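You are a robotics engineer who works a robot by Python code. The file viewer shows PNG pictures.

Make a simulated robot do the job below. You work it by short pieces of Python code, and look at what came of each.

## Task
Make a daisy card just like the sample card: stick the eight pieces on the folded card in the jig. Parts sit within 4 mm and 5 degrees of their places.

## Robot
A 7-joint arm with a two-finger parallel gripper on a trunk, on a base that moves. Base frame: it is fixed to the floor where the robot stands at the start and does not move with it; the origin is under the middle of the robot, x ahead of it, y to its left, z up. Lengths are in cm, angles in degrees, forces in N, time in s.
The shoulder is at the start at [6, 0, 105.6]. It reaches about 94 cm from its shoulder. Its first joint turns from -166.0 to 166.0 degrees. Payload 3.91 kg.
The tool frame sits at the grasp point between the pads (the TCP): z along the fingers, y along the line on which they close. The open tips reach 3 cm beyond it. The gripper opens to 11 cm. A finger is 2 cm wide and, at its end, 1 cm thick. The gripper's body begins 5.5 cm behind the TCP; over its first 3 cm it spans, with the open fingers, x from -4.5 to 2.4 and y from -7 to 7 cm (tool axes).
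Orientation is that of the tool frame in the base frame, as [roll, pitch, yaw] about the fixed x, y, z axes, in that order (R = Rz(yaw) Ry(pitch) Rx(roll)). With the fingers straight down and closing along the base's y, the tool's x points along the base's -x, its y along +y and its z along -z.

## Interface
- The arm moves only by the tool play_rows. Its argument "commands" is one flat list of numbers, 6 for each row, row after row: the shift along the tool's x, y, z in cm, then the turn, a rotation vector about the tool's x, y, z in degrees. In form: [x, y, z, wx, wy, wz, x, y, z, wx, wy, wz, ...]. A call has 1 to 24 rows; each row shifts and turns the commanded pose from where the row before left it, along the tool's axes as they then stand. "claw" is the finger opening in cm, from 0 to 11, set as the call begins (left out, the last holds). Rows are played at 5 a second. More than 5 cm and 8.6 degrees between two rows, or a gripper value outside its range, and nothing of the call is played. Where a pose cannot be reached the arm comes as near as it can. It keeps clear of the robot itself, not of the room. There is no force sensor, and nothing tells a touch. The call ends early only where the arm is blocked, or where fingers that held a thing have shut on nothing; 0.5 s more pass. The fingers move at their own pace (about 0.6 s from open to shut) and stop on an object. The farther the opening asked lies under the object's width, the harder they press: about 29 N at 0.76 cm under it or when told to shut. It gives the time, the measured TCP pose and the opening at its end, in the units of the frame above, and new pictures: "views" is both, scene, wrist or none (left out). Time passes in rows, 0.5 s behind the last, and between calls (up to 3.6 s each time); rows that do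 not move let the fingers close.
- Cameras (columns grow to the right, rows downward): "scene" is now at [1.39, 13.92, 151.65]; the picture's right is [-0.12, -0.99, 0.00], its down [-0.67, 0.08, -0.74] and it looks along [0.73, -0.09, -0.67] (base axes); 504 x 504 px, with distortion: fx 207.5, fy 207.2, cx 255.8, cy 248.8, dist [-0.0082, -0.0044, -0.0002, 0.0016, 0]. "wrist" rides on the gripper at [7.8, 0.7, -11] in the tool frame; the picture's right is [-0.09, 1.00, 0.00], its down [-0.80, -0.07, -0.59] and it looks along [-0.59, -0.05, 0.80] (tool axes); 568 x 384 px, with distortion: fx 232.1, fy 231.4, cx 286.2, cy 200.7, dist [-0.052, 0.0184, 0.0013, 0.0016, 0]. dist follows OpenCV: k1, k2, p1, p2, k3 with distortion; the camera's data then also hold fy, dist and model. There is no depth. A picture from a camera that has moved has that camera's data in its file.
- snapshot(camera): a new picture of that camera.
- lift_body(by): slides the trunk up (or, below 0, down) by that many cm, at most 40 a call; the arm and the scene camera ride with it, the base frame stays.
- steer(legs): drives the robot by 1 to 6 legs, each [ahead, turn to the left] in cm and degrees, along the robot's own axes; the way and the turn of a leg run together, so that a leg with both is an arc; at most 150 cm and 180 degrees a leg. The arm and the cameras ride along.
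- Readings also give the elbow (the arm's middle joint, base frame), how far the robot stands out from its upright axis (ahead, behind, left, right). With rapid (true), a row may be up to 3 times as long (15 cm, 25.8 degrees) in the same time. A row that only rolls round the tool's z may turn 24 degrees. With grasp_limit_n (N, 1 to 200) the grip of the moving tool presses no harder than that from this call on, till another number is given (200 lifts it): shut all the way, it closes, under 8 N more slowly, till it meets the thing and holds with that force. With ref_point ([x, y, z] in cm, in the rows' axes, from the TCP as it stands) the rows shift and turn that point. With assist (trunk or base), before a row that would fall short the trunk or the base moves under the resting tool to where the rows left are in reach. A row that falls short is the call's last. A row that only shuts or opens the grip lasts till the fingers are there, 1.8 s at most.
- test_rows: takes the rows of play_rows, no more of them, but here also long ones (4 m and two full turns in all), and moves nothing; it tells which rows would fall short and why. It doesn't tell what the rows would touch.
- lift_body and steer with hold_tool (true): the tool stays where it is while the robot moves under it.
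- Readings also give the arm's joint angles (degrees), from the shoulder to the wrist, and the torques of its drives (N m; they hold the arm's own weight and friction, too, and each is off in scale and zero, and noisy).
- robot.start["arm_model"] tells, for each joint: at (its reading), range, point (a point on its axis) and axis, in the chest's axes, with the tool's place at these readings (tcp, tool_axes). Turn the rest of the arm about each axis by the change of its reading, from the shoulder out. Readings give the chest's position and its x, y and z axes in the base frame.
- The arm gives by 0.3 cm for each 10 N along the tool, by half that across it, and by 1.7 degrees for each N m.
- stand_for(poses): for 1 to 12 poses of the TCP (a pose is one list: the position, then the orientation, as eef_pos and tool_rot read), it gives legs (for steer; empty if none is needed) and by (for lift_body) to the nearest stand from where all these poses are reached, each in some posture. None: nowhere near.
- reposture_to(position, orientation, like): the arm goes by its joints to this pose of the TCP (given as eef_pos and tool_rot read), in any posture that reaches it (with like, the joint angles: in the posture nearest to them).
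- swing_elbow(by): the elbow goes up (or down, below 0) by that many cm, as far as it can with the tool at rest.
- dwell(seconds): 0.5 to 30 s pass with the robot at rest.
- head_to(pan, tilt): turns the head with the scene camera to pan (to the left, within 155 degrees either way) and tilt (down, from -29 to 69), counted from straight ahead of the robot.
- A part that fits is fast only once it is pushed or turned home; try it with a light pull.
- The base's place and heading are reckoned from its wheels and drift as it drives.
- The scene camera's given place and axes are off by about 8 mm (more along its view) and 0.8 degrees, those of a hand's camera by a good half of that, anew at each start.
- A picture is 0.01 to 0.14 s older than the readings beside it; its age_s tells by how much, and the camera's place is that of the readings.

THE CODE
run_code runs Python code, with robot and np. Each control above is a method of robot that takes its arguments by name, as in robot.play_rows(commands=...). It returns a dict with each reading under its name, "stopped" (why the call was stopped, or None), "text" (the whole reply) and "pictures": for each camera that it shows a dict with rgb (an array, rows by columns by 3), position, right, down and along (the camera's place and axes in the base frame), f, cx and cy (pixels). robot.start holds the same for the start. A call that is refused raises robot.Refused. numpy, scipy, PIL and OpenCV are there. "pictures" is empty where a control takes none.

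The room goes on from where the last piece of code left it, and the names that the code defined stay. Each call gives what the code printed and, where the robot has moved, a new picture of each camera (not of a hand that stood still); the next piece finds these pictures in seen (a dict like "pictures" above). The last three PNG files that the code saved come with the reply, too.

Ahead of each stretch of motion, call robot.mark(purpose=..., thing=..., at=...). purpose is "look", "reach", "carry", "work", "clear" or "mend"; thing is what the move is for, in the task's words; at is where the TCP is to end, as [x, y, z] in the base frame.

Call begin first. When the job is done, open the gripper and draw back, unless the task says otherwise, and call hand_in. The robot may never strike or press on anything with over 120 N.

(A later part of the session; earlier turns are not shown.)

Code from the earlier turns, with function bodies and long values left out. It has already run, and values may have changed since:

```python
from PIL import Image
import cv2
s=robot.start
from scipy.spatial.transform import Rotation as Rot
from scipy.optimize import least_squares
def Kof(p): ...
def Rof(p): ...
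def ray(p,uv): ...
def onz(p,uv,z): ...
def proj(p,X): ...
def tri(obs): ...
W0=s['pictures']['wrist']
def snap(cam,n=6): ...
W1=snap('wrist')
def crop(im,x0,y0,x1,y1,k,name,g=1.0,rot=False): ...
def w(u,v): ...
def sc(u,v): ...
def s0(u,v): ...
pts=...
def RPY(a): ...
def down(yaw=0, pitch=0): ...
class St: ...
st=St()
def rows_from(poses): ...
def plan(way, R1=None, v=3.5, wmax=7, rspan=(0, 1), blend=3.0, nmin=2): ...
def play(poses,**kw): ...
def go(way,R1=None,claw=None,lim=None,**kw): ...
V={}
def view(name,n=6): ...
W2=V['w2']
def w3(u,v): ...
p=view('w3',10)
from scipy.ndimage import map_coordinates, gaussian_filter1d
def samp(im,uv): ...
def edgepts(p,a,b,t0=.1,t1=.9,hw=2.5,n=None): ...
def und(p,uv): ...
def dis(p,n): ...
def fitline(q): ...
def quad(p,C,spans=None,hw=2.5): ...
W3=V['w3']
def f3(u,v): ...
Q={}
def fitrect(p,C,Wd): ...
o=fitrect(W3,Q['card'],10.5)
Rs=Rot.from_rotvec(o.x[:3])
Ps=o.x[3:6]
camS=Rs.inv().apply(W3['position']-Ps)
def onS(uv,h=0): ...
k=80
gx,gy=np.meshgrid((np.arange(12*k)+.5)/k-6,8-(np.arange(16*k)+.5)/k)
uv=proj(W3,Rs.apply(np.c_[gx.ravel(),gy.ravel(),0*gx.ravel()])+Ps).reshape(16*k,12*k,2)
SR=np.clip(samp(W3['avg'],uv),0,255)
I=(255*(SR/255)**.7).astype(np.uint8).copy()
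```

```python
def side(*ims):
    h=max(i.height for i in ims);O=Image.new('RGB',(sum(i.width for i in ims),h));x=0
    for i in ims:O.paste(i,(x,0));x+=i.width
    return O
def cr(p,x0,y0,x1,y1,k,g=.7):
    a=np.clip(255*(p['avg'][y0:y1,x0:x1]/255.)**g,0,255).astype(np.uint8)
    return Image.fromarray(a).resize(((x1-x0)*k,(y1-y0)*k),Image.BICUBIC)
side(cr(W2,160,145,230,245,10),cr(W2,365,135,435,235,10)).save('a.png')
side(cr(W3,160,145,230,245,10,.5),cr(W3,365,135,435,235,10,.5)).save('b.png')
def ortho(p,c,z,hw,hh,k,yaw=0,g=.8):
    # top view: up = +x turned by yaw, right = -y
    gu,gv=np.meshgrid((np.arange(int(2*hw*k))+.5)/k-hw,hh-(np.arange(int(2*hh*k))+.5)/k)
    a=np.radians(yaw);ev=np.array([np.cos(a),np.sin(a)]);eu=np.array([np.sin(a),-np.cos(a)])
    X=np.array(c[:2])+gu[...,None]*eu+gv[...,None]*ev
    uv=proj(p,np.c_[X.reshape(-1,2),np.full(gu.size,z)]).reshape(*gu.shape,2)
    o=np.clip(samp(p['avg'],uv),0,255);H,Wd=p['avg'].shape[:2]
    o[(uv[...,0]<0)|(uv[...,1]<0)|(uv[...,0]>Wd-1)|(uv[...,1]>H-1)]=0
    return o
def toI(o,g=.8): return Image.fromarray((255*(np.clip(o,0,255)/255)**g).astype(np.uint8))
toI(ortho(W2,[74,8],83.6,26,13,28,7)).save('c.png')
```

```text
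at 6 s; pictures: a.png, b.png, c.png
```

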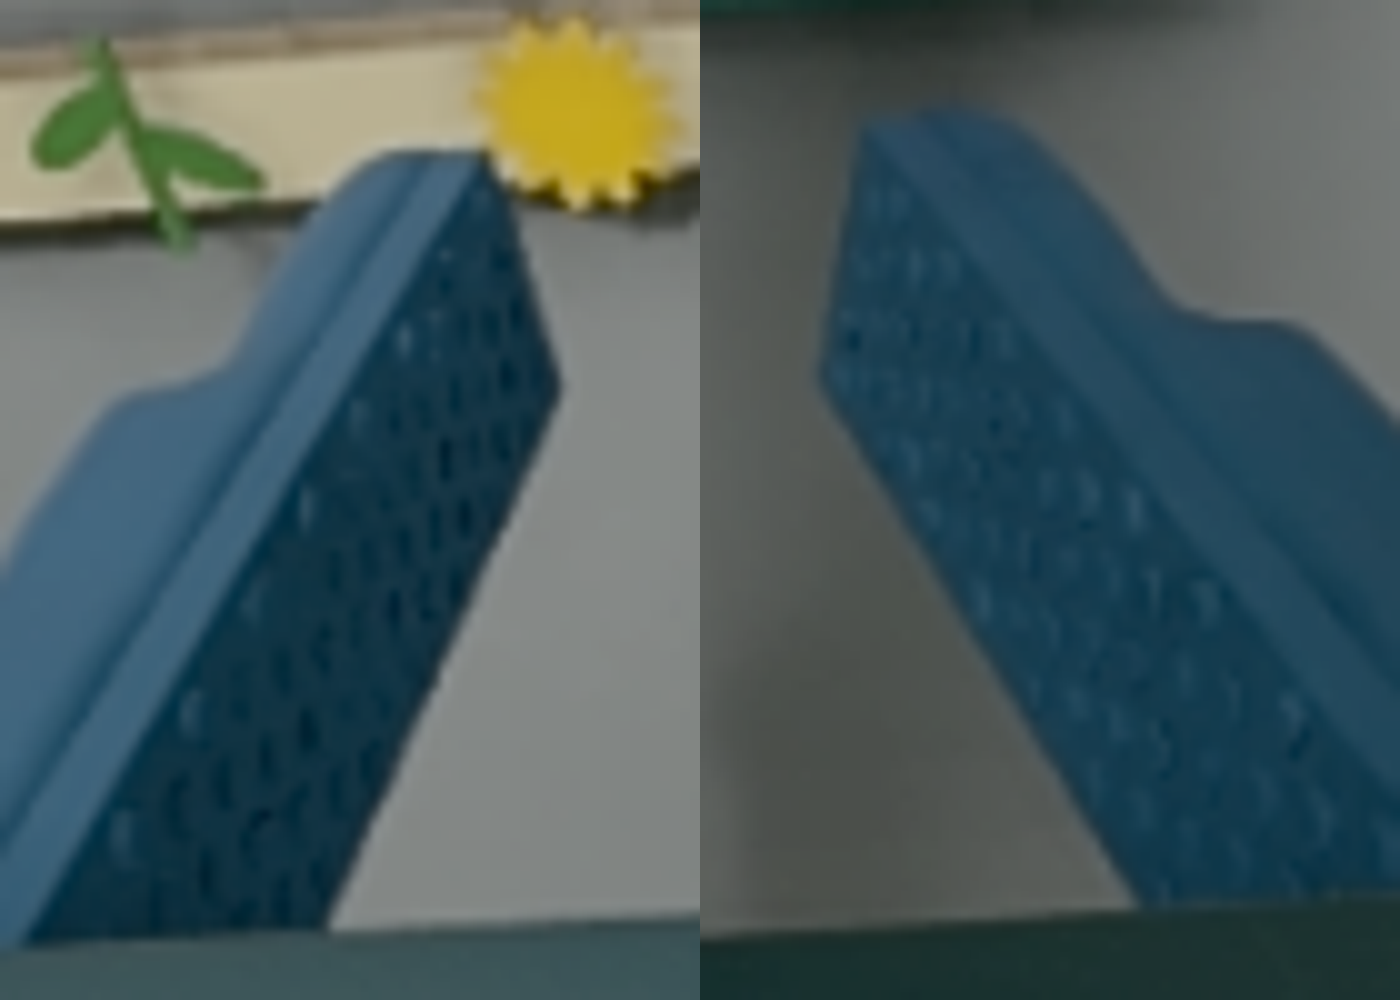

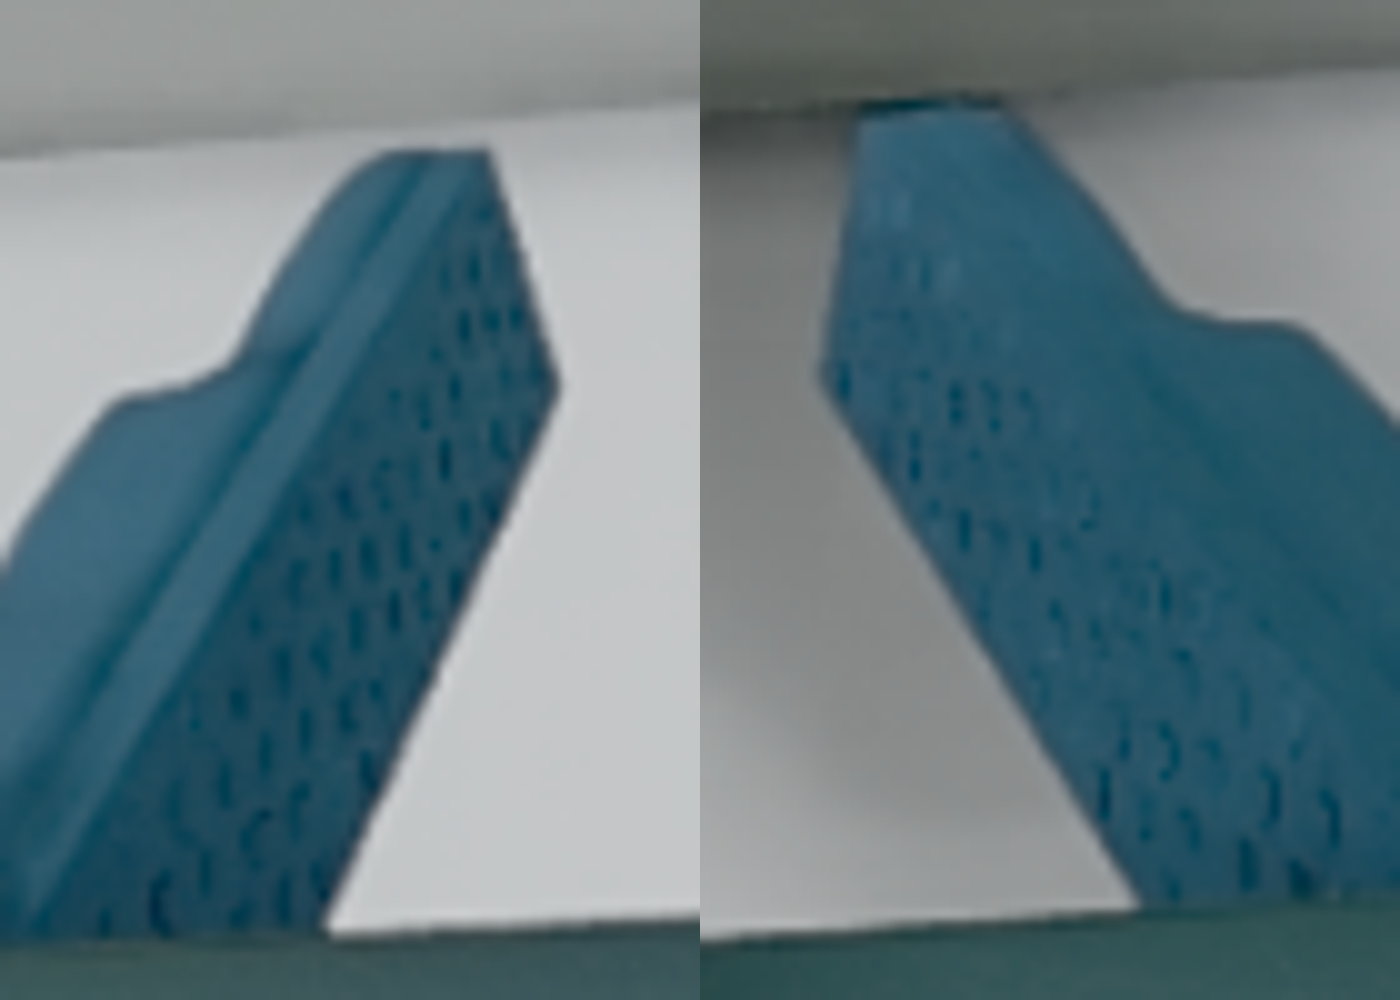

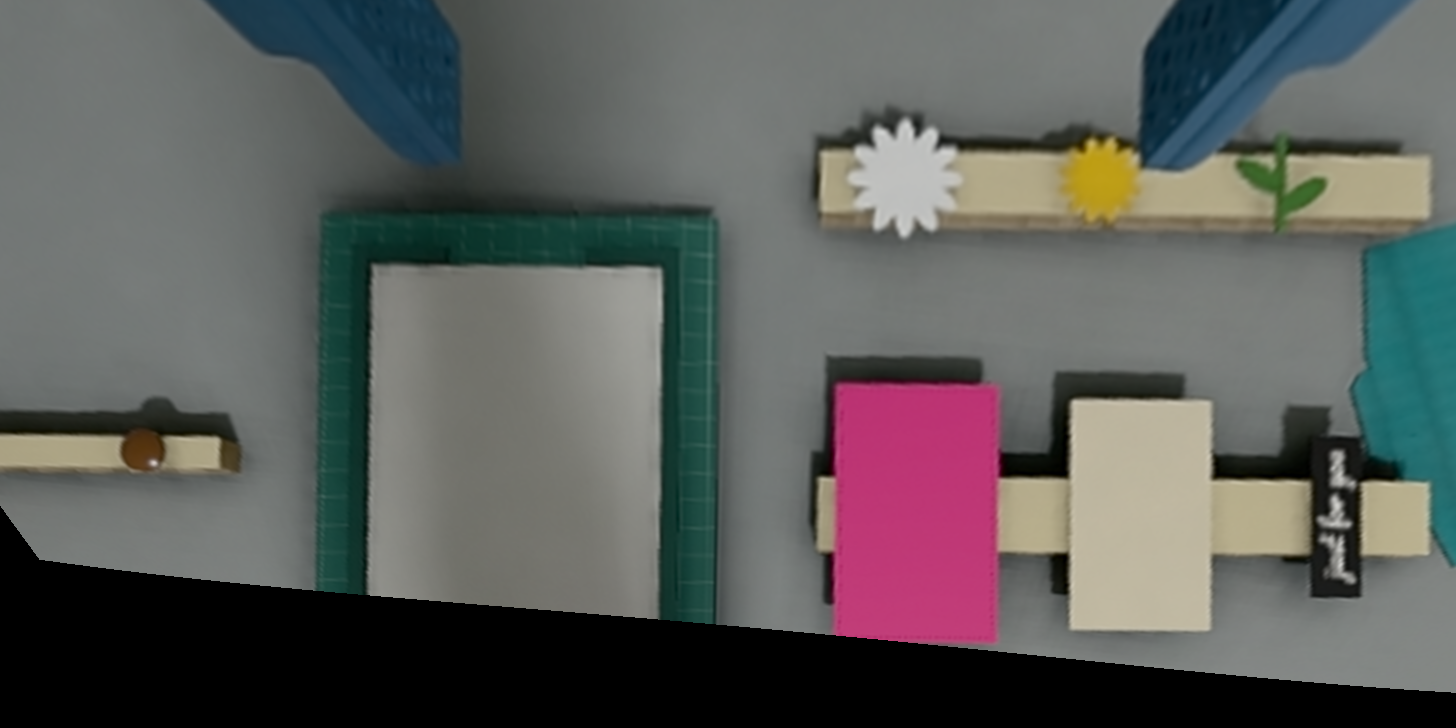

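```python
# nominal hand-eye
hs=[(p['tR'].inv().apply(p['position']-p['tp']),p['tR'].inv()*Rot.from_matrix(Rof(p))) for p in V.values()]
for a,b in hs: print(a,b.as_rotvec(degrees=True))
H0t=np.mean([a for a,b in hs],0);H0R=Rot.concatenate([b for a,b in hs]).mean()
def camfrom(tp,tR,ht,hR,base=W1):
    R=(tR*hR).as_matrix();d={k:base[k] for k in('f','fy','cx','cy','dist')}
    d.update(position=tp+tR.apply(ht),right=R[:,0],down=R[:,1],along=R[:,2]);return d
cT=camfrom(np.zeros(3),Rot.identity(),H0t,H0R)
print(proj(cT,[[1,-5.5,3],[-1,-5.5,3],[1,5.5,3],[-1,5.5,3]]))
FC=np.array([(208.3,159.4),(215.8,183.3),(380.6,146.7),(376.3,172.5)])
print(onz(cT,FC,3))
FE=[] # (points, side, kind, opening)
for P_ in (W2,W3):
    FE+=[(edgepts(P_,FC[1],(192.1,237.5),hw=1.5,n=12),-1,'far',11),(edgepts(P_,FC[3],(408.5,225),hw=1.5,n=12),1,'far',11),
     (edgepts(P_,FC[0],FC[1],.15 if P_ is W3 else .45,.88,hw=1.5,n=8),-1,'tip',11),(edgepts(P_,FC[2],FC[3],.25,.85,hw=1.5,n=8),1,'tip',11)]
FE+=[(edgepts(W2,FC[0],(162,239),hw=1.5,n=12),-1,'near',11),(edgepts(W1,FC[2],(434.5,214),hw=1.5,n=12),1,'near',11)]
def fingres(ht,hR,a,zt,dy):
    c=camfrom(np.zeros(3),Rot.identity(),ht,hR);out=[]
    y=5.5+dy
    out.append((proj(c,[[a,-y,zt],[-a,-y,zt],[a,y,zt],[-a,y,zt]])-FC).ravel()/.4)
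    for q,sd,kind,op in FE:
        y=sd*(op/2+dy)
        A,B={'far':([-a,y,0],[-a,y,3]),'near':([a,y,0],[a,y,3]),'tip':([a,y,zt],[-a,y,zt])}[kind]
        n=np.cross(np.array(A)-ht,np.array(B)-ht);n/=np.linalg.norm(n)
        out.append(ray(c,q)@n*232/.6)
    return np.concatenate(out)
def f(x): return np.r_[fingres(H0t+x[:3],H0R*Rot.from_rotvec(x[3:6],degrees=True),*x[6:9]),x[:3]/.4,x[3:6]/.45,(x[6]-1)/.1,(x[7]-3)/.04,x[8]/.03]
o=least_squares(f,np.r_[np.zeros(6),1,3,0]);print(o.x,np.sqrt(np.diag(np.linalg.inv(o.jac.T@o.jac))));print(o.fun.round(1))
```

```text
[  7.886   0.631 -11.05 ] [-27.558 -30.14   91.558]
[  7.652   0.766 -11.111] [-27.562 -30.206  91.479]
[  7.664   0.711 -11.003] [-27.64  -30.126  91.588]
[[204.084 163.8  ]
 [212.092 188.221]
 [368.594 150.352]
 [365.283 176.629]]
[[ 1.295 -5.118  3.   ]
 [-0.61  -5.115  3.   ]
 [ 1.196  6.252  3.   ]
 [-0.727  6.233  3.   ]]
[-0.393 -0.564  0.44  -0.442  0.091 -0.362  0.954  2.996  0.01 ] [0.051 0.05  0.088 0.177 0.178 0.078 0.008 0.04  0.029]
[ 0.6 -0.5  0.7  0.9 -0.2 -1.  -0.3  0.2 -0.1  0.   0.3 -0.1  0.1  0.2  0.4  0.1  0.2  0.4  0.3  0.3  0.1  0.1 -0.1  0.2 -0.1 -0.2  0.1  0.  -0.1  0.2 -0.2
  0.  -0.4 -0.1 -0.3 -0.1 -0.  -0.   0.1 -0.  -0.2 -0.2  0.1 -0.   0.3  0.1  0.4  0.1 -0.2 -0.1  0.1 -0.1  0.1  0.2  0.4 -0.   0.2  0.2  0.3  0.3  0.1  0.1
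 -0.1  0.1  0.1 -0.   0.1  0.  -0.1  0.2 -0.   0.   0.1 -0.1 -0.2 -0.4 -0.1  0.2  0.1  0.1 -0.  -0.   0.1 -0.2  0.3 -0.   0.3  0.1 -0.4 -0.3 -0.4 -0.3 -0.4
 -0.1 -0.2 -0.  -0.  -0.1 -0.1  0.   0.5  0.1  0.2  0.   0.2  0.  -1.8  0.1  0.4 -0.1  0.2  0.1 -1.  -1.4  1.1 -1.   0.2 -0.8 -0.5 -0.1  0.3]
at 6 s; pictures: none, as the robot has not moved
```

```python
print(W3['position'],W3['along'].tolist(),seen['wrist']['position'],seen['wrist']['along'].tolist())
r=robot.dwell(seconds=0.5);print(r['text'])
p=robot.snapshot(camera='wrist')['pictures']['wrist'];print(p['position'],p['along'].tolist())
R_=RPY(r['tool_rot']);print(R_.inv().apply(p['position']-r['eef_pos']),(R_.inv()*Rot.from_matrix(Rof(p))).as_rotvec(degrees=True))
R_=RPY(s['tool_rot']);print(R_.inv().apply(W0['position']-s['eef_pos']),(R_.inv()*Rot.from_matrix(Rof(W0))).as_rotvec(degrees=True))
p=snap('wrist',8);print(quad(p,Q['card'])-Q['card'],p['sd'],W3['sd'],W2['sd'])
print(W3['rd']['text'])
```

```text
[ 79.98  10.46 101.13] [0.9647, 0.065, -0.2554] [ 79.98  10.46 101.13] [0.9647, 0.065, -0.2554]
clock: 7.0
eef_pos: [92.82, 11.32, 97.35]
tool_rot: [-179.7, 38.8, -172.8]
opening: 11.0
joint angles: [-17.4, 29.3, -6.3, 109.2, -9.8, 3.1, 15.0]
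joint torques: [0.33, -18.64, -0.17, -7.7, 0.04, -0.59, 0.14]
elbow: [54.45, 5.9, 136.85]
trunk travel left (down, up): [-50.1, 10.9]
robot x, y, heading: [27.07, -0.0, -0.5]
stands out: [69.0, 25.0, 25.8, 25.8]
chest position: [27.16, 0.05, 105.62]
chest axes: [[1.0, -0.0088, -0.0001], [0.0088, 1.0, -0.0001], [0.0001, 0.0001, 1.0]]
head pan, tilt: [-6.9, 42.4]
[ 79.96  10.47 101.12] [0.9647, 0.0652, -0.2553]
[  7.664   0.711 -11.003] [-27.648 -30.127  91.568]
[  7.861   0.69  -11.034] [-27.523 -30.134  91.614]
[[0.447 0.291]
 [0.691 0.315]
 [0.675 0.086]
 [0.491 0.077]] 2.9655246458765343 1.4398694783679864 2.459836201715999
clock: 6.5
eef_pos: [92.84, 11.31, 97.36]
tool_rot: [-179.7, 38.8, -172.8]
opening: 11.0
joint angles: [-17.4, 29.3, -6.2, 109.1, -9.8, 3.1, 15.0]
joint torques: [-0.06, -18.64, -0.36, -7.68, 0.04, -0.72, 0.13]
elbow: [54.45, 5.9, 136.85]
joints allow a turn about the tool's z of: [240.0, -250.0]
trunk travel left (down, up): [-50.1, 10.9]
robot x, y, heading: [27.07, -0.0, -0.5]
stands out: [69.0, 25.0, 25.8, 25.8]
chest position: [27.15, 0.04, 105.62]
chest axes: [[1.0, -0.0088, 0.0], [0.0088, 1.0, 0.0], [0.0, 0.0, 1.0]]
head pan, tilt: [-6.9, 42.4]
at 7 s; pictures: scene, wrist
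```

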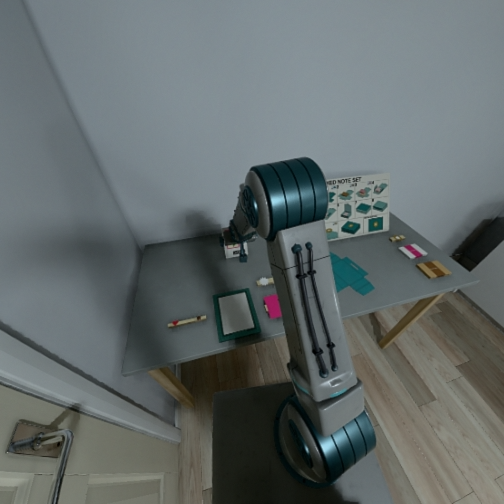

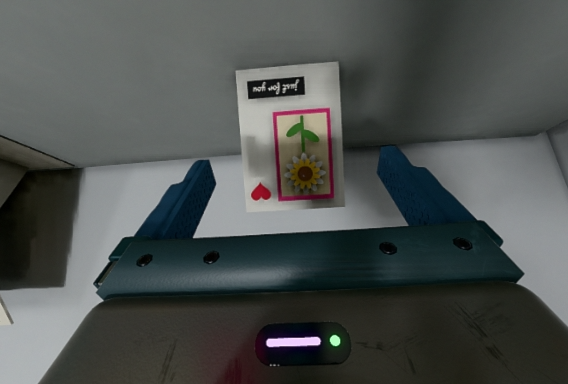

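```python
H0t=np.array([7.77,.69,-11.04])
# rectangles: corners in order near-left, near-right, far-right, far-left (as seen from the robot)
def rectX(x,y,z,yaw,Wd,H):
    a=np.radians(yaw);ev=np.array([np.cos(a),np.sin(a),0]);eu=np.array([np.sin(a),-np.cos(a),0])
    return np.array([x,y,z])+np.array([[-1,-1],[1,-1],[1,1],[-1,1]])@np.array([eu*Wd/2,ev*H/2])
RC={'card':[69.6,14.8,82.7,7,10.5,14.8],'mag':[69.6,0.2,83.3,7,5.8,9.2],'cream':[70.5,-7.8,83.3,7,5.1,8.35],'label':[71.3,-14.7,83.3,7,1.8,5.8]}
OB=[] # (view, rect, edge index, pixel points)
def addquad(v,name,C,edges=(0,1,2,3),spans=None,hw=2.):
    p=V[v];C=np.array(C,float)
    OB[:]=[o for o in OB if not(o[0]==v and o[1]==name)]
    for i in edges:
        for sp in (spans or {}).get(i,[(.08,.92)]):
            q=edgepts(p,C[i],C[(i+1)%4],*sp,hw=hw);q=q[(q[:,0]>2)&(q[:,0]<565)&(q[:,1]>2)]
            if len(q)<4: continue
            n=und(p,q);L=fitline(n);e=n[[len(n)//6,-1-len(n)//6]];e=e-np.outer(e@L[:2]+L[2],L[:2])
            OB.append((v,name,i,dis(p,e)))
ov=[(.05,.3),(.7,.95)]
addquad('w1','card',[pts[k][0] for k in('cNL','cNR','cFR','cFL')])
addquad('w1','mag',[pts[k][0] for k in('mNL','mNR','mFR','mFL')])
addquad('w1','cream',[pts[k][0] for k in('kNL','kNR','kFR','kFL')],spans={1:ov,3:ov})
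addquad('w2','card',[w3(1323,0),w3(1003,0),w3(991,376),w3(1232,358)],edges=(1,2,3))
addquad('w2','mag',[w3(805,-4),w3(627,14),w3(692,302),w3(836,290)],edges=(1,2,3))
addquad('w2','cream',[w3(554,42),w3(410,61),w3(506,309),w3(625,297)],spans={1:ov,3:ov})
addquad('w2','label',[w3(330,117),w3(282,122),w3(365,291),w3(407,289)],spans={1:[(.05,.6)]})
XH=np.r_[o.x];DP={}
PT={};PO=[] # free points and their observations (view,name,uv)
def campose(v,XH_,d):
    p=V[v];Rc=Rot.from_matrix(Rof(p));tR2=Rc*H0R.inv();tR=Rot.concatenate([tR2,p['tR']]).mean()
    tp=(p['tp']+p['position']-tR.apply(H0t))/2
    return tp+d[:3],Rot.from_rotvec(d[3:],degrees=True)*tR
def HE(x=None):
    x=XH if x is None else x;return H0t+x[:3],H0R*Rot.from_rotvec(x[3:6],degrees=True)
def cam(v):
    c=camfrom(*campose(v,XH,DP.get(v,np.zeros(6))),*HE());c['avg']=V[v]['avg'];return c
PRI={'card':{4:(10.5,.02),5:(14.8,.02)}}
def BA(verbose=True):
    global XH
    vs=sorted({o[0] for o in OB}|{o[0] for o in PO});rs=sorted({o[1] for o in OB});ps=sorted({o[1] for o in PO})
    x0=np.r_[XH,np.concatenate([DP.get(v,np.zeros(6)) for v in vs]),np.concatenate([RC[k] for k in rs]),np.ravel([PT[k] for k in ps])]
    def un(x):
        i=9+6*len(vs);j=i+6*len(rs)
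        return x[:9],dict(zip(vs,x[9:i].reshape(-1,6))),dict(zip(rs,x[i:j].reshape(-1,6))),dict(zip(ps,x[j:].reshape(-1,3)))
    N=[np.c_[und(W1,o[3]),np.ones(len(o[3]))] for o in OB]
    def f(x,parts=False):
        h,dp,rc,pt=un(x);ht,hR=HE(h);cs={v:camfrom(*campose(v,h,dp[v]),ht,hR) for v in vs};X={k:rectX(*rc[k]) for k in rs}
        Rm={v:np.array([c['right'],c['down'],c['along']]) for v,c in cs.items()}
        e=[]
        for (v,k,i,q),n in zip(OB,N):
            c=cs[v];l=Rm[v]@np.cross(X[k][i]-c['position'],X[k][(i+1)%4]-c['position']);e.append(n@l/np.linalg.norm(l[:2])*232)
        e2=[proj(cs[v],pt[k])[0]-uv for v,k,uv in PO]
        if parts:return e,e2
        pr=[(rc[k][i]-m)/sg for k in rs for i,(m,sg) in PRI.get(k,{}).items()]
        return np.r_[np.concatenate(e+e2)/.25,fingres(ht,hR,*h[6:9]),h[:3]/.4,h[3:6]/.45,(h[6]-1)/.1,(h[7]-3)/.04,h[8]/.03,np.concatenate([dp[v]/[.06,.06,.06,.07,.07,.07] for v in vs]),pr,(x-x0)[9:]*.05]
    o=least_squares(f,x0,loss='soft_l1',f_scale=2);sd=un(np.sqrt(np.diag(np.linalg.inv(o.jac.T@o.jac))))
    XH,dp,rc,pt=un(o.x);DP.update(dp);RC.update(rc);PT.update(pt)
    e,e2=f(o.x,True)
    print('HE',XH,sd[0],'rms',np.sqrt(np.mean(np.concatenate(e+e2)**2)))
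    for v in (vs if verbose else vs[-2:]):print(v,dp[v],'tcp',campose(v,XH,dp[v])[0],'-cmd',campose(v,XH,dp[v])[0]-V[v]['cp'])
    for k in rs:print(k,rc[k],sd[2][k])
    for k in ps:print(k,pt[k],sd[3][k])
    for ob,q in zip(OB+PO,e+e2):
        if abs(q).max()>.7:print('  big',ob[:3],q)
BA()
```

```text
HE [-0.429 -0.558  0.426 -0.442  0.112 -0.366  0.955  2.996  0.01 ] [0.049 0.042 0.088 0.15  0.151 0.075 0.008 0.04  0.03 ] rms 0.057650970103148784
w1 [0.003 0.016 0.    0.005 0.002 0.014] tcp [ 64.063 -10.193 109.454] -cmd [-0.057 -0.013  0.004]
w2 [-0.003 -0.016 -0.    -0.004 -0.002 -0.012] tcp [ 74.009   4.957 102.02 ] -cmd [ 0.009 -0.043  0.02 ]
card [69.969 14.621 82.852  6.742 10.502 14.8  ] [0.1   0.065 0.128 0.21  0.018 0.019]
cream [71.179 -7.827 83.323  6.862  5.03   8.228] [0.095 0.062 0.14  0.212 0.022 0.032]
label [ 71.977 -14.688  83.422   6.744   1.797   5.742] [ 3.393 10.65  16.232  0.578  1.018  3.251]
mag [70.193  0.095 83.366  6.797  5.805  9.238] [0.091 0.06  0.14  0.255 0.028 0.04 ]
at 7 s; pictures: none, as the robot has not moved
```

```python
def go(way,R1=None,claw=None,lim=None,hold=1,**kw):
    k={}
    if claw is not None:k['claw']=claw
    if lim is not None:k['grasp_limit_n']=lim
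    P=plan(way,R1,**kw);return play(P+[P[-1]]*hold,**k)
robot.mark(purpose="reach",thing="pink mat (piece 1)",at=[70.2,0.1,86.2])
go([[72,1,96],[70.2,0.1,92]],down(96.8),rspan=(.05,.95),wmax=8.4,v=4.5)
p=view('m1');cr(p,0,0,568,250,3,.8).save('a.png');print(st.r['text'])
```

```text
t 11.0 pos [70.04, 0.08, 91.96] err [-0.16 -0.02 -0.04] rerr [ 0.099  0.012 -0.   ] open 11.0 tq [0.35, -13.12, 3.29, -5.88, -0.02, 0.07, 0.16] stop None
clock: 11.0
eef_pos: [70.04, 0.08, 91.96]
tool_rot: [-180.0, 0.1, -83.2]
opening: 11.0
joint angles: [42.7, 26.8, 50.5, 130.5, -34.8, 37.1, -63.7]
joint torques: [0.35, -13.12, 3.29, -5.88, -0.02, 0.07, 0.16]
elbow: [49.4, -10.77, 138.53]
joints allow a turn about the tool's z of: [330.0, -140.0]
trunk travel left (down, up): [-50.1, 10.9]
robot x, y, heading: [27.07, -0.0, -0.5]
stands out: [50.0, 25.0, 25.8, 25.8]
chest position: [27.16, 0.04, 105.62]
chest axes: [[1.0, -0.0088, -0.0001], [0.0088, 1.0, 0.0], [0.0001, 0.0, 1.0]]
head pan, tilt: [-6.9, 42.4]
at 11 s; pictures: scene, wrist, a.png
```

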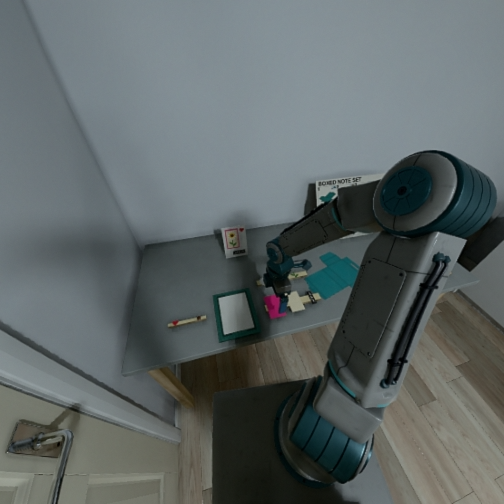

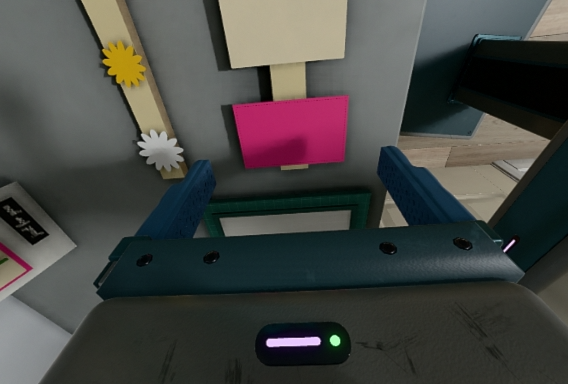

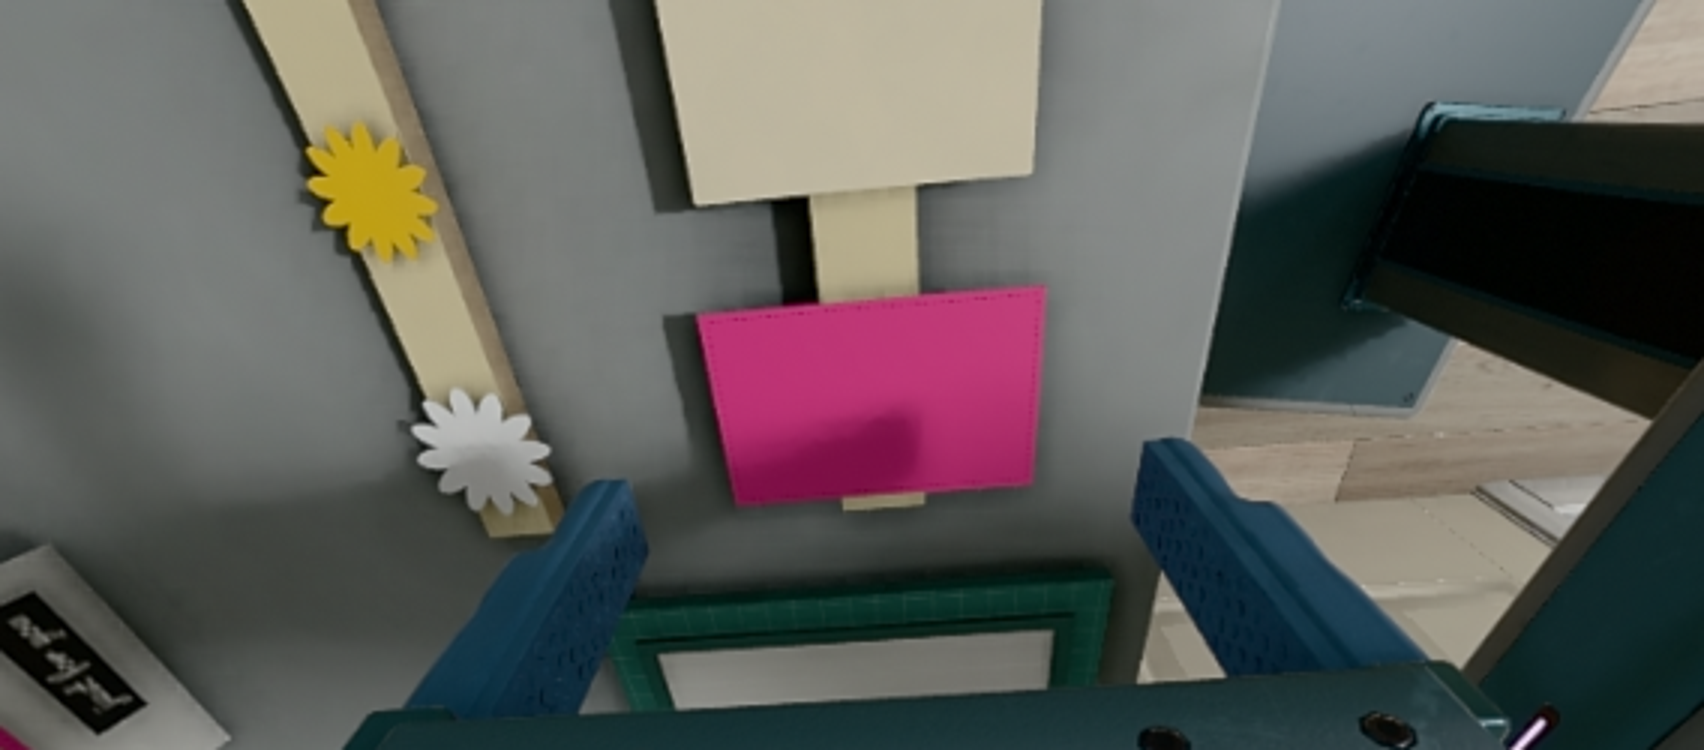

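```python
c=cam('m1')
print(proj(c,rectX(*RC['mag']))*3+1.5)
addquad('m1','mag',[w3(1032,485),w3(1047,285),w3(696,315),w3(738,506)],spans={1:ov,3:ov})
addquad('m1','cream',[w3(1032,174),w3(1042,0),w3(656,0),w3(695,206)],edges=(0,2,3),spans={3:ov})
addquad('m1','card',[w3(1050,680),w3(1053,630),w3(657,654),w3(676,708)],edges=(0,1,2),spans={0:[(.2,.8)],2:[(.2,.8)]})
def flower(v,c0,z,r0,show=None):
    # fit a 12-petal outline to the picture's edges; returns centre pixel, centre, petal phase, radius
    c=cam(v);th=np.radians(np.arange(0,360,2.));c0=np.array(c0[:2],float)
    rr=np.linspace(.45*r0,1.3*r0,120)
    for it in range(4):
        X=c0+rr[None,:,None]*np.c_[np.cos(th),np.sin(th)][:,None]
        im=samp(c['avg'],proj(c,np.c_[X.reshape(-1,2),np.full(X.size//2,z)]).reshape(X.shape))
        col=im[:,:12].mean(1,keepdims=True);d=np.linalg.norm(im-col,axis=2);thr=np.maximum(.5*np.minimum(d[:,-25:].min(1),110),14)
        R=rr[(d>thr[:,None]).argmax(1)]
        A=np.c_[np.ones(len(th)),np.cos(th),np.sin(th),np.cos(12*th),np.sin(12*th)]
        k=least_squares(lambda k:A@k-R,[r0*.85,0,0,0,0],loss='soft_l1',f_scale=.1).x;c0=c0+k[1:3]
    ph=np.degrees(np.arctan2(k[4],k[3]))/12
    return proj(c,np.r_[c0,z])[0],c0,ph,k[0],np.percentile(R,93)
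PT['white']=[82,2,83.4];PT['yel']=[82.8,-5,83.4]
for v,a,b in (('w1',pts['white'][0],pts['yel'][0]),('w2',w3(799,456),w3(653,468)),('m1',w3(481,452),w3(371,192))):
    for k,uv,r0 in (('white',a,2.15),('yel',b,1.6)):
        F=flower(v,onz(cam(v),uv,83.4)[0],83.4,r0);print(v,k,F,uv);PO.append((v,k,F[0]))
BA()
```

```text
[[1030.152  483.18 ]
 [1043.801  282.881]
 [ 691.524  312.65 ]
 [ 731.978  504.233]]
w1 white (array([361.957, 186.097]), array([81.949,  2.003]), np.float64(6.958447495961031), np.float64(1.7699873022998753), np.float64(2.0425)) [362. 186.]
w1 yel (array([325.144, 192.301]), array([82.777, -4.941]), np.float64(-7.790034890143532), np.float64(1.2933194322300903), np.float64(1.3599999999999999)) [325.25 192.  ]
w2 white (array([266.025, 152.034]), array([81.97,  2.01]), np.float64(6.723449622154541), np.float64(1.7618290747896963), np.float64(2.057857142857143)) [265.833 151.5  ]
w2 yel (array([217.067, 155.857]), array([82.789, -4.906]), np.float64(-7.941770337438032), np.float64(1.3056013813433507), np.float64(1.4171428571428573)) [217.167 155.5  ]
m1 white (array([160.683, 151.265]), array([81.857,  2.063]), np.float64(6.915697501690189), np.float64(1.7870351037632721), np.float64(2.0885714285714285)) [159.833 150.167]
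m1 yel (array([124.029,  64.827]), array([82.689, -4.842]), np.float64(-8.150365716935246), np.float64(1.3326496702754074), np.float64(1.52)) [123.167  63.5  ]
HE [-0.405 -0.571  0.362 -0.398  0.157 -0.373  0.958  2.996  0.033] [0.047 0.035 0.079 0.102 0.123 0.074 0.008 0.04  0.028] rms 0.06680032814134589
m1 [ 0.044 -0.012  0.004  0.001  0.015  0.006] tcp [70.091  0.117 91.949] -cmd [-0.109  0.017 -0.051]
w1 [-0.005  0.019 -0.017  0.001  0.002  0.02 ] tcp [ 64.055 -10.19  109.437] -cmd [-0.065 -0.01  -0.013]
w2 [-0.038 -0.007  0.013 -0.005  0.005 -0.025] tcp [ 73.974   4.966 102.034] -cmd [-0.026 -0.034  0.034]
card [69.895 14.647 82.895  6.804 10.506 14.796] [0.06  0.052 0.1   0.182 0.018 0.018]
cream [71.087 -7.81  83.415  6.923  5.022  8.208] [0.054 0.046 0.1   0.164 0.02  0.025]
label [ 71.909 -14.715  83.428   6.789   1.8     5.753] [ 3.381 10.642 16.24   0.572  1.018  3.25 ]
mag [70.124  0.108 83.419  6.84   5.799  9.21 ] [0.051 0.045 0.098 0.163 0.018 0.028]
white [81.899  2.025 83.441] [0.075 0.062 0.125]
yel [82.718 -4.89  83.47 ] [0.083 0.057 0.135]
at 11 s; pictures: none, as the robot has not moved
```

```python
go([[70.2,0.1,86.26]],down(96.84),claw=10.4,v=2)
p=view('m2');cr(p,140,60,430,250,5,.8).save('a.png')
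print(proj(cam('m2'),rectX(*RC['mag'])))
```

```text
t 12.2 pos [70.03, 0.19, 86.07] err [-0.17  0.09 -0.19] rerr [ 0.087  0.111 -0.04 ] open 10.42 tq [-0.21, -15.01, 3.12, -4.5, 0.11, 0.04, 0.08] stop None
[[358.558 199.737]
 [368.673 118.866]
 [210.395 131.903]
 [231.894 208.023]]
at 12 s; pictures: scene, wrist, a.png
```

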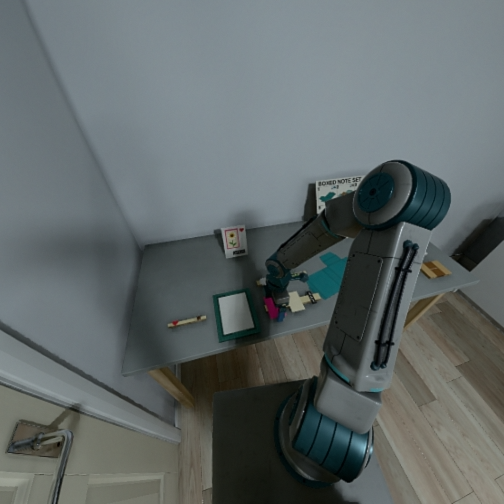

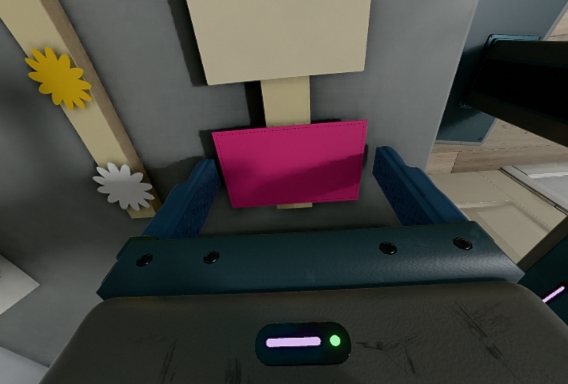

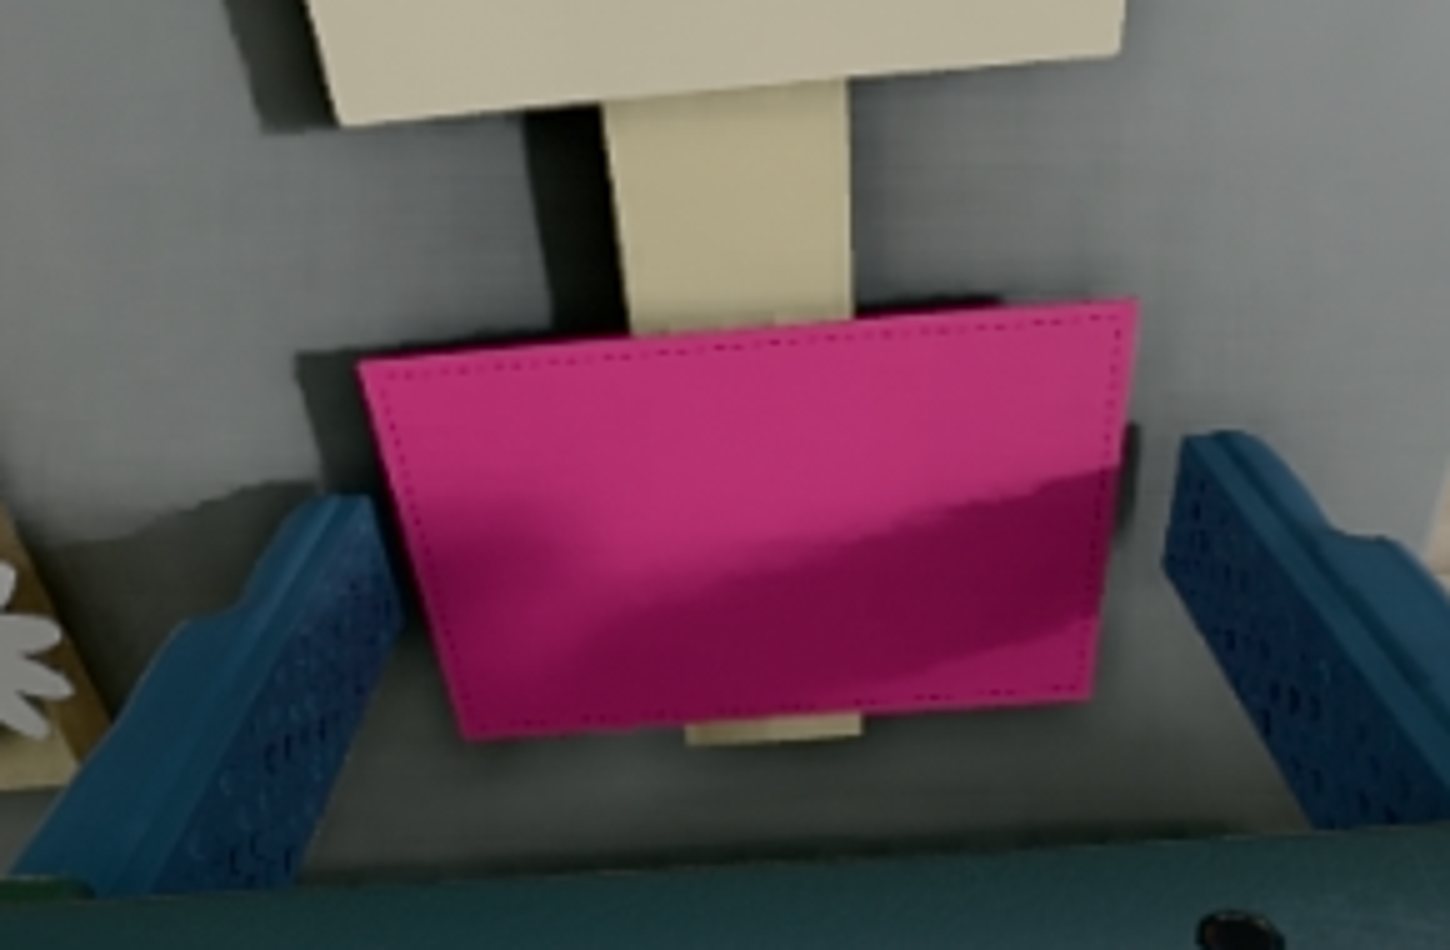

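```python
def autoquad(v,name,edges=(0,1,2,3),spans=None,hw=3.5,obj=None):
    C=proj(cam(v),rectX(*RC[name]));addquad(v,name,C,edges,spans,hw)
def toolcam(p):
    c=camfrom(np.zeros(3),Rot.identity(),*HE());c['avg']=p['avg'];return c
def intool(v,C,Wd,H,free=False,spans=None):
    # pose of a Wd x H rectangle in the tool frame: u along tool x, v along tool -y
    p=V[v];C=quad(p,C,spans,hw=3);c=toolcam(p)
    L=np.array([[-Wd/2,H/2,0],[Wd/2,H/2,0],[Wd/2,-H/2,0],[-Wd/2,-H/2,0]])
    f=lambda x:np.r_[(proj(c,Rot.from_rotvec(x[3:],degrees=True).apply(L)+x[:3])-C).ravel(),x[3:5]*(1e-3 if free else 100)]
    o=least_squares(f,[0,0,3,0,0,0]);return o.x,o.fun[:8].round(2)
def z5(u,v):return np.array([140+u/5-.5,60+v/5-.5])
Cm=[z5(1092,700),z5(1139,296),z5(357,361),z5(466,742)]
print(intool('m2',Cm,5.8,9.2),intool('m2',Cm,5.8,9.2,True))
addquad('m2','mag',Cm,spans={1:ov,3:ov});autoquad('m2','cream',(0,2,3),{3:ov,0:[(.05,.6)],2:[(.4,.95)]})
for k,r0 in (('white',2.15),('yel',1.6)):
    F=flower('m2',PT[k],83.44,r0);print(F);PO.append(('m2',k,F[0]))
BA()
```

```text
(array([-0.061, -0.184,  2.748,  0.   ,  0.   ,  0.048]), array([ 0.2 ,  0.17, -0.22, -0.03,  0.07, -0.12, -0.02,  0.01])) (array([-0.059, -0.178,  2.743,  0.281,  0.345,  0.144]), array([ 0.09, -0.05, -0.04,  0.06,  0.01, -0.01, -0.06, -0.  ]))
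(array([127.317, 193.156]), array([81.749,  2.422]), np.float64(-7.2967270394122465), np.float64(1.5705244274026204), np.float64(2.0804321428571426))
(array([60.172, 80.491]), array([82.643, -4.87 ]), np.float64(-8.166857188742656), np.float64(1.326573125807151), np.float64(1.52))
HE [-0.386 -0.57   0.339 -0.421  0.157 -0.371  0.96   2.996  0.044] [0.046 0.034 0.078 0.095 0.12  0.074 0.008 0.04  0.028] rms 0.3406284625980826
m1 [ 0.042  0.004 -0.027  0.003  0.     0.018] tcp [70.09   0.133 91.919] -cmd [-0.11   0.033 -0.081]
m2 [ 0.002 -0.039  0.087  0.004  0.014 -0.006] tcp [69.975  0.037 86.115] -cmd [-0.225 -0.063 -0.145]
w1 [-0.01   0.025 -0.031 -0.     0.005  0.025] tcp [ 64.05  -10.184 109.423] -cmd [-0.07  -0.004 -0.027]
w2 [-0.033  0.008 -0.014 -0.     0.005 -0.035] tcp [ 73.98    4.98  102.006] -cmd [-0.02  -0.02   0.006]
card [69.892 14.665 82.888  6.816 10.509 14.8  ] [0.05  0.049 0.097 0.18  0.018 0.018]
cream [71.087 -7.805 83.383  6.864  5.025  8.217] [0.043 0.043 0.093 0.142 0.02  0.024]
label [ 71.902 -14.702  83.418   6.765   1.8     5.754] [ 3.386 10.64  16.24   0.571  1.018  3.251]
mag [70.134  0.124 83.382  6.774  5.808  9.215] [0.038 0.041 0.092 0.138 0.017 0.025]
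white [81.626  2.056 83.838] [0.087 0.059 0.147]
yel [82.735 -4.897 83.446] [0.07  0.053 0.113]
  big ('w1', 'white', array([361.957, 186.097])) [0.769 0.026]
  big ('m1', 'white', array([160.683, 151.265])) [1.222 2.231]
  big ('m2', 'white', array([127.317, 193.156])) [-2.122 -1.231]
at 12 s; pictures: none, as the robot has not moved
```

```python
PO[:]=[o for o in PO if not(o[0]=='m2' and o[1]=='white')]
go([st.p+[.17,.04,.07]],claw=8.4,lim=4,hold=5)
p=view('m3');cr(p,140,60,430,250,5,.8).save('a.png')
print(intool('m3',Cm,5.8,9.2),intool('m3',Cm,5.8,9.2,True))
```

```text
t 14.8 pos [70.28, 0.17, 86.29] err [-0.09  0.03 -0.04] rerr [ 0.087  0.111 -0.04 ] open 9.16 tq [0.4, -14.79, 3.27, -4.76, 0.01, 0.1, 0.13] stop None
(array([-0.059, -0.004,  2.796, -0.   ,  0.   ,  0.065]), array([ 0.11,  0.05, -0.12, -0.06,  0.16, -0.04, -0.17,  0.08])) (array([-0.057, -0.005,  2.791, -0.076,  0.297,  0.038]), array([ 0.09, -0.03, -0.03,  0.01,  0.06,  0.05, -0.13, -0.05]))
at 15 s; pictures: scene, wrist, a.png
```

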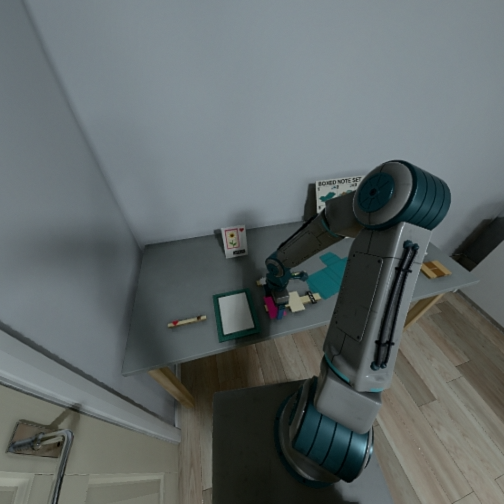

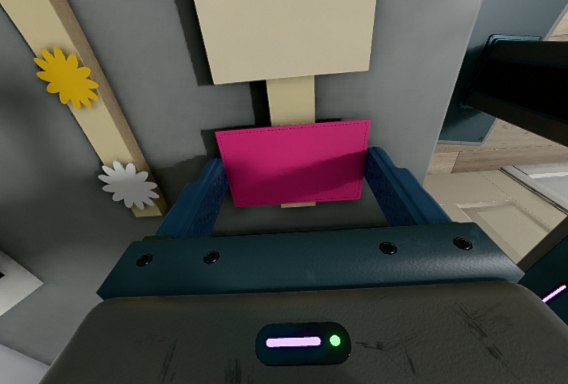

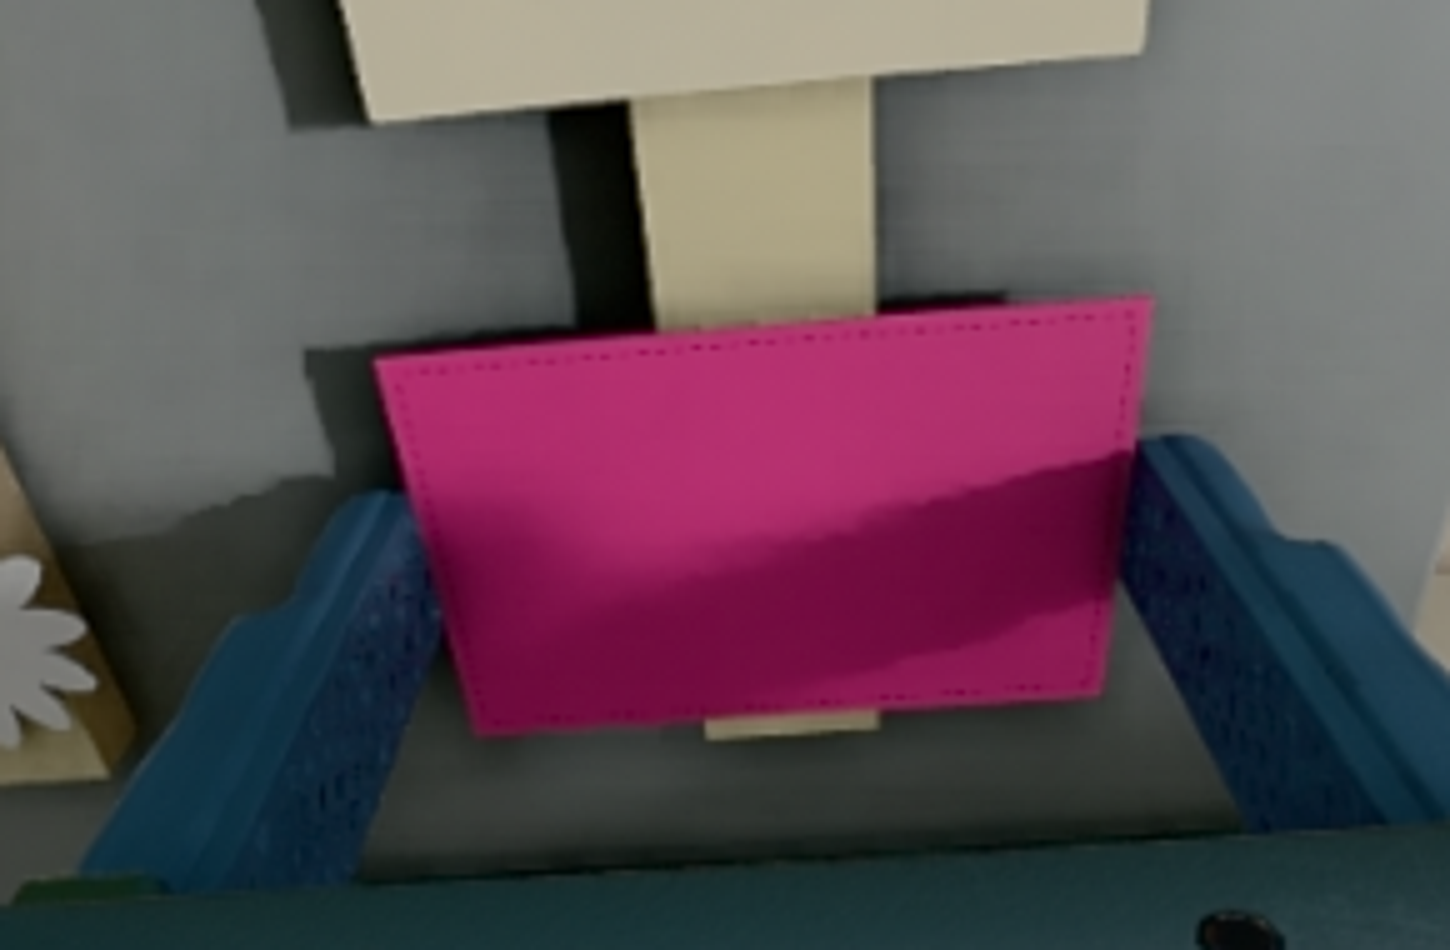

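```python
TG=dict(mag=(-1.21,1.79),cream=(-1.21,1.79),white=(-1.21,3.68),yel=(-1.21,3.68),brown=(-1.21,3.68),label=(1.2,-5.2),heart=(3.5,5.2))
def oncard(u,v):
    x,y,z,yaw=RC['card'][:4];a=np.radians(yaw)
    return np.array([x,y])+u*np.array([np.sin(a),-np.cos(a)])+v*np.array([np.cos(a),np.sin(a)])
def tocard(X):
    x,y,z,yaw=RC['card'][:4];a=np.radians(yaw);d=np.array(X)[...,:2]-[x,y]
    return np.stack([d@[np.sin(a),-np.cos(a)],d@[np.cos(a),np.sin(a)]],-1)
OFF=np.array([.15,.02])
t=oncard(*TG['mag'])+OFF+[0,-.05];print(t)
robot.mark(purpose="carry",thing="pink mat (piece 1)",at=[*t,85.95])
go([[*st.p[:2],89.3],[*t,89.3],[*t,87]],down(96.8),v=3,blend=2)
p=view('m4');cr(p,100,10,470,250,4,.8).save('a.png')
print(intool('m4',Cm,5.8,9.2,True));print(proj(cam('m4'),rectX(*RC['card'])))
```

```text
[71.676 16.048]
t 17.3 pos [71.72, 15.93, 87.06] err [ 0.044 -0.118  0.06 ] rerr [0.087 0.111 0.   ] open 9.16 tq [0.46, -15.24, 4.01, -4.84, -0.03, 0.05, 0.18] stop None
(array([-0.098,  0.007,  2.689,  0.408, -3.09 ,  0.128]), array([ 1.52, -0.74, -0.48,  0.59,  0.54,  0.44, -1.61, -0.49]))
[[412.688 198.745]
 [458.735  43.277]
 [189.757  67.674]
 [230.388 210.421]]
at 17 s; pictures: scene, wrist, a.png
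```

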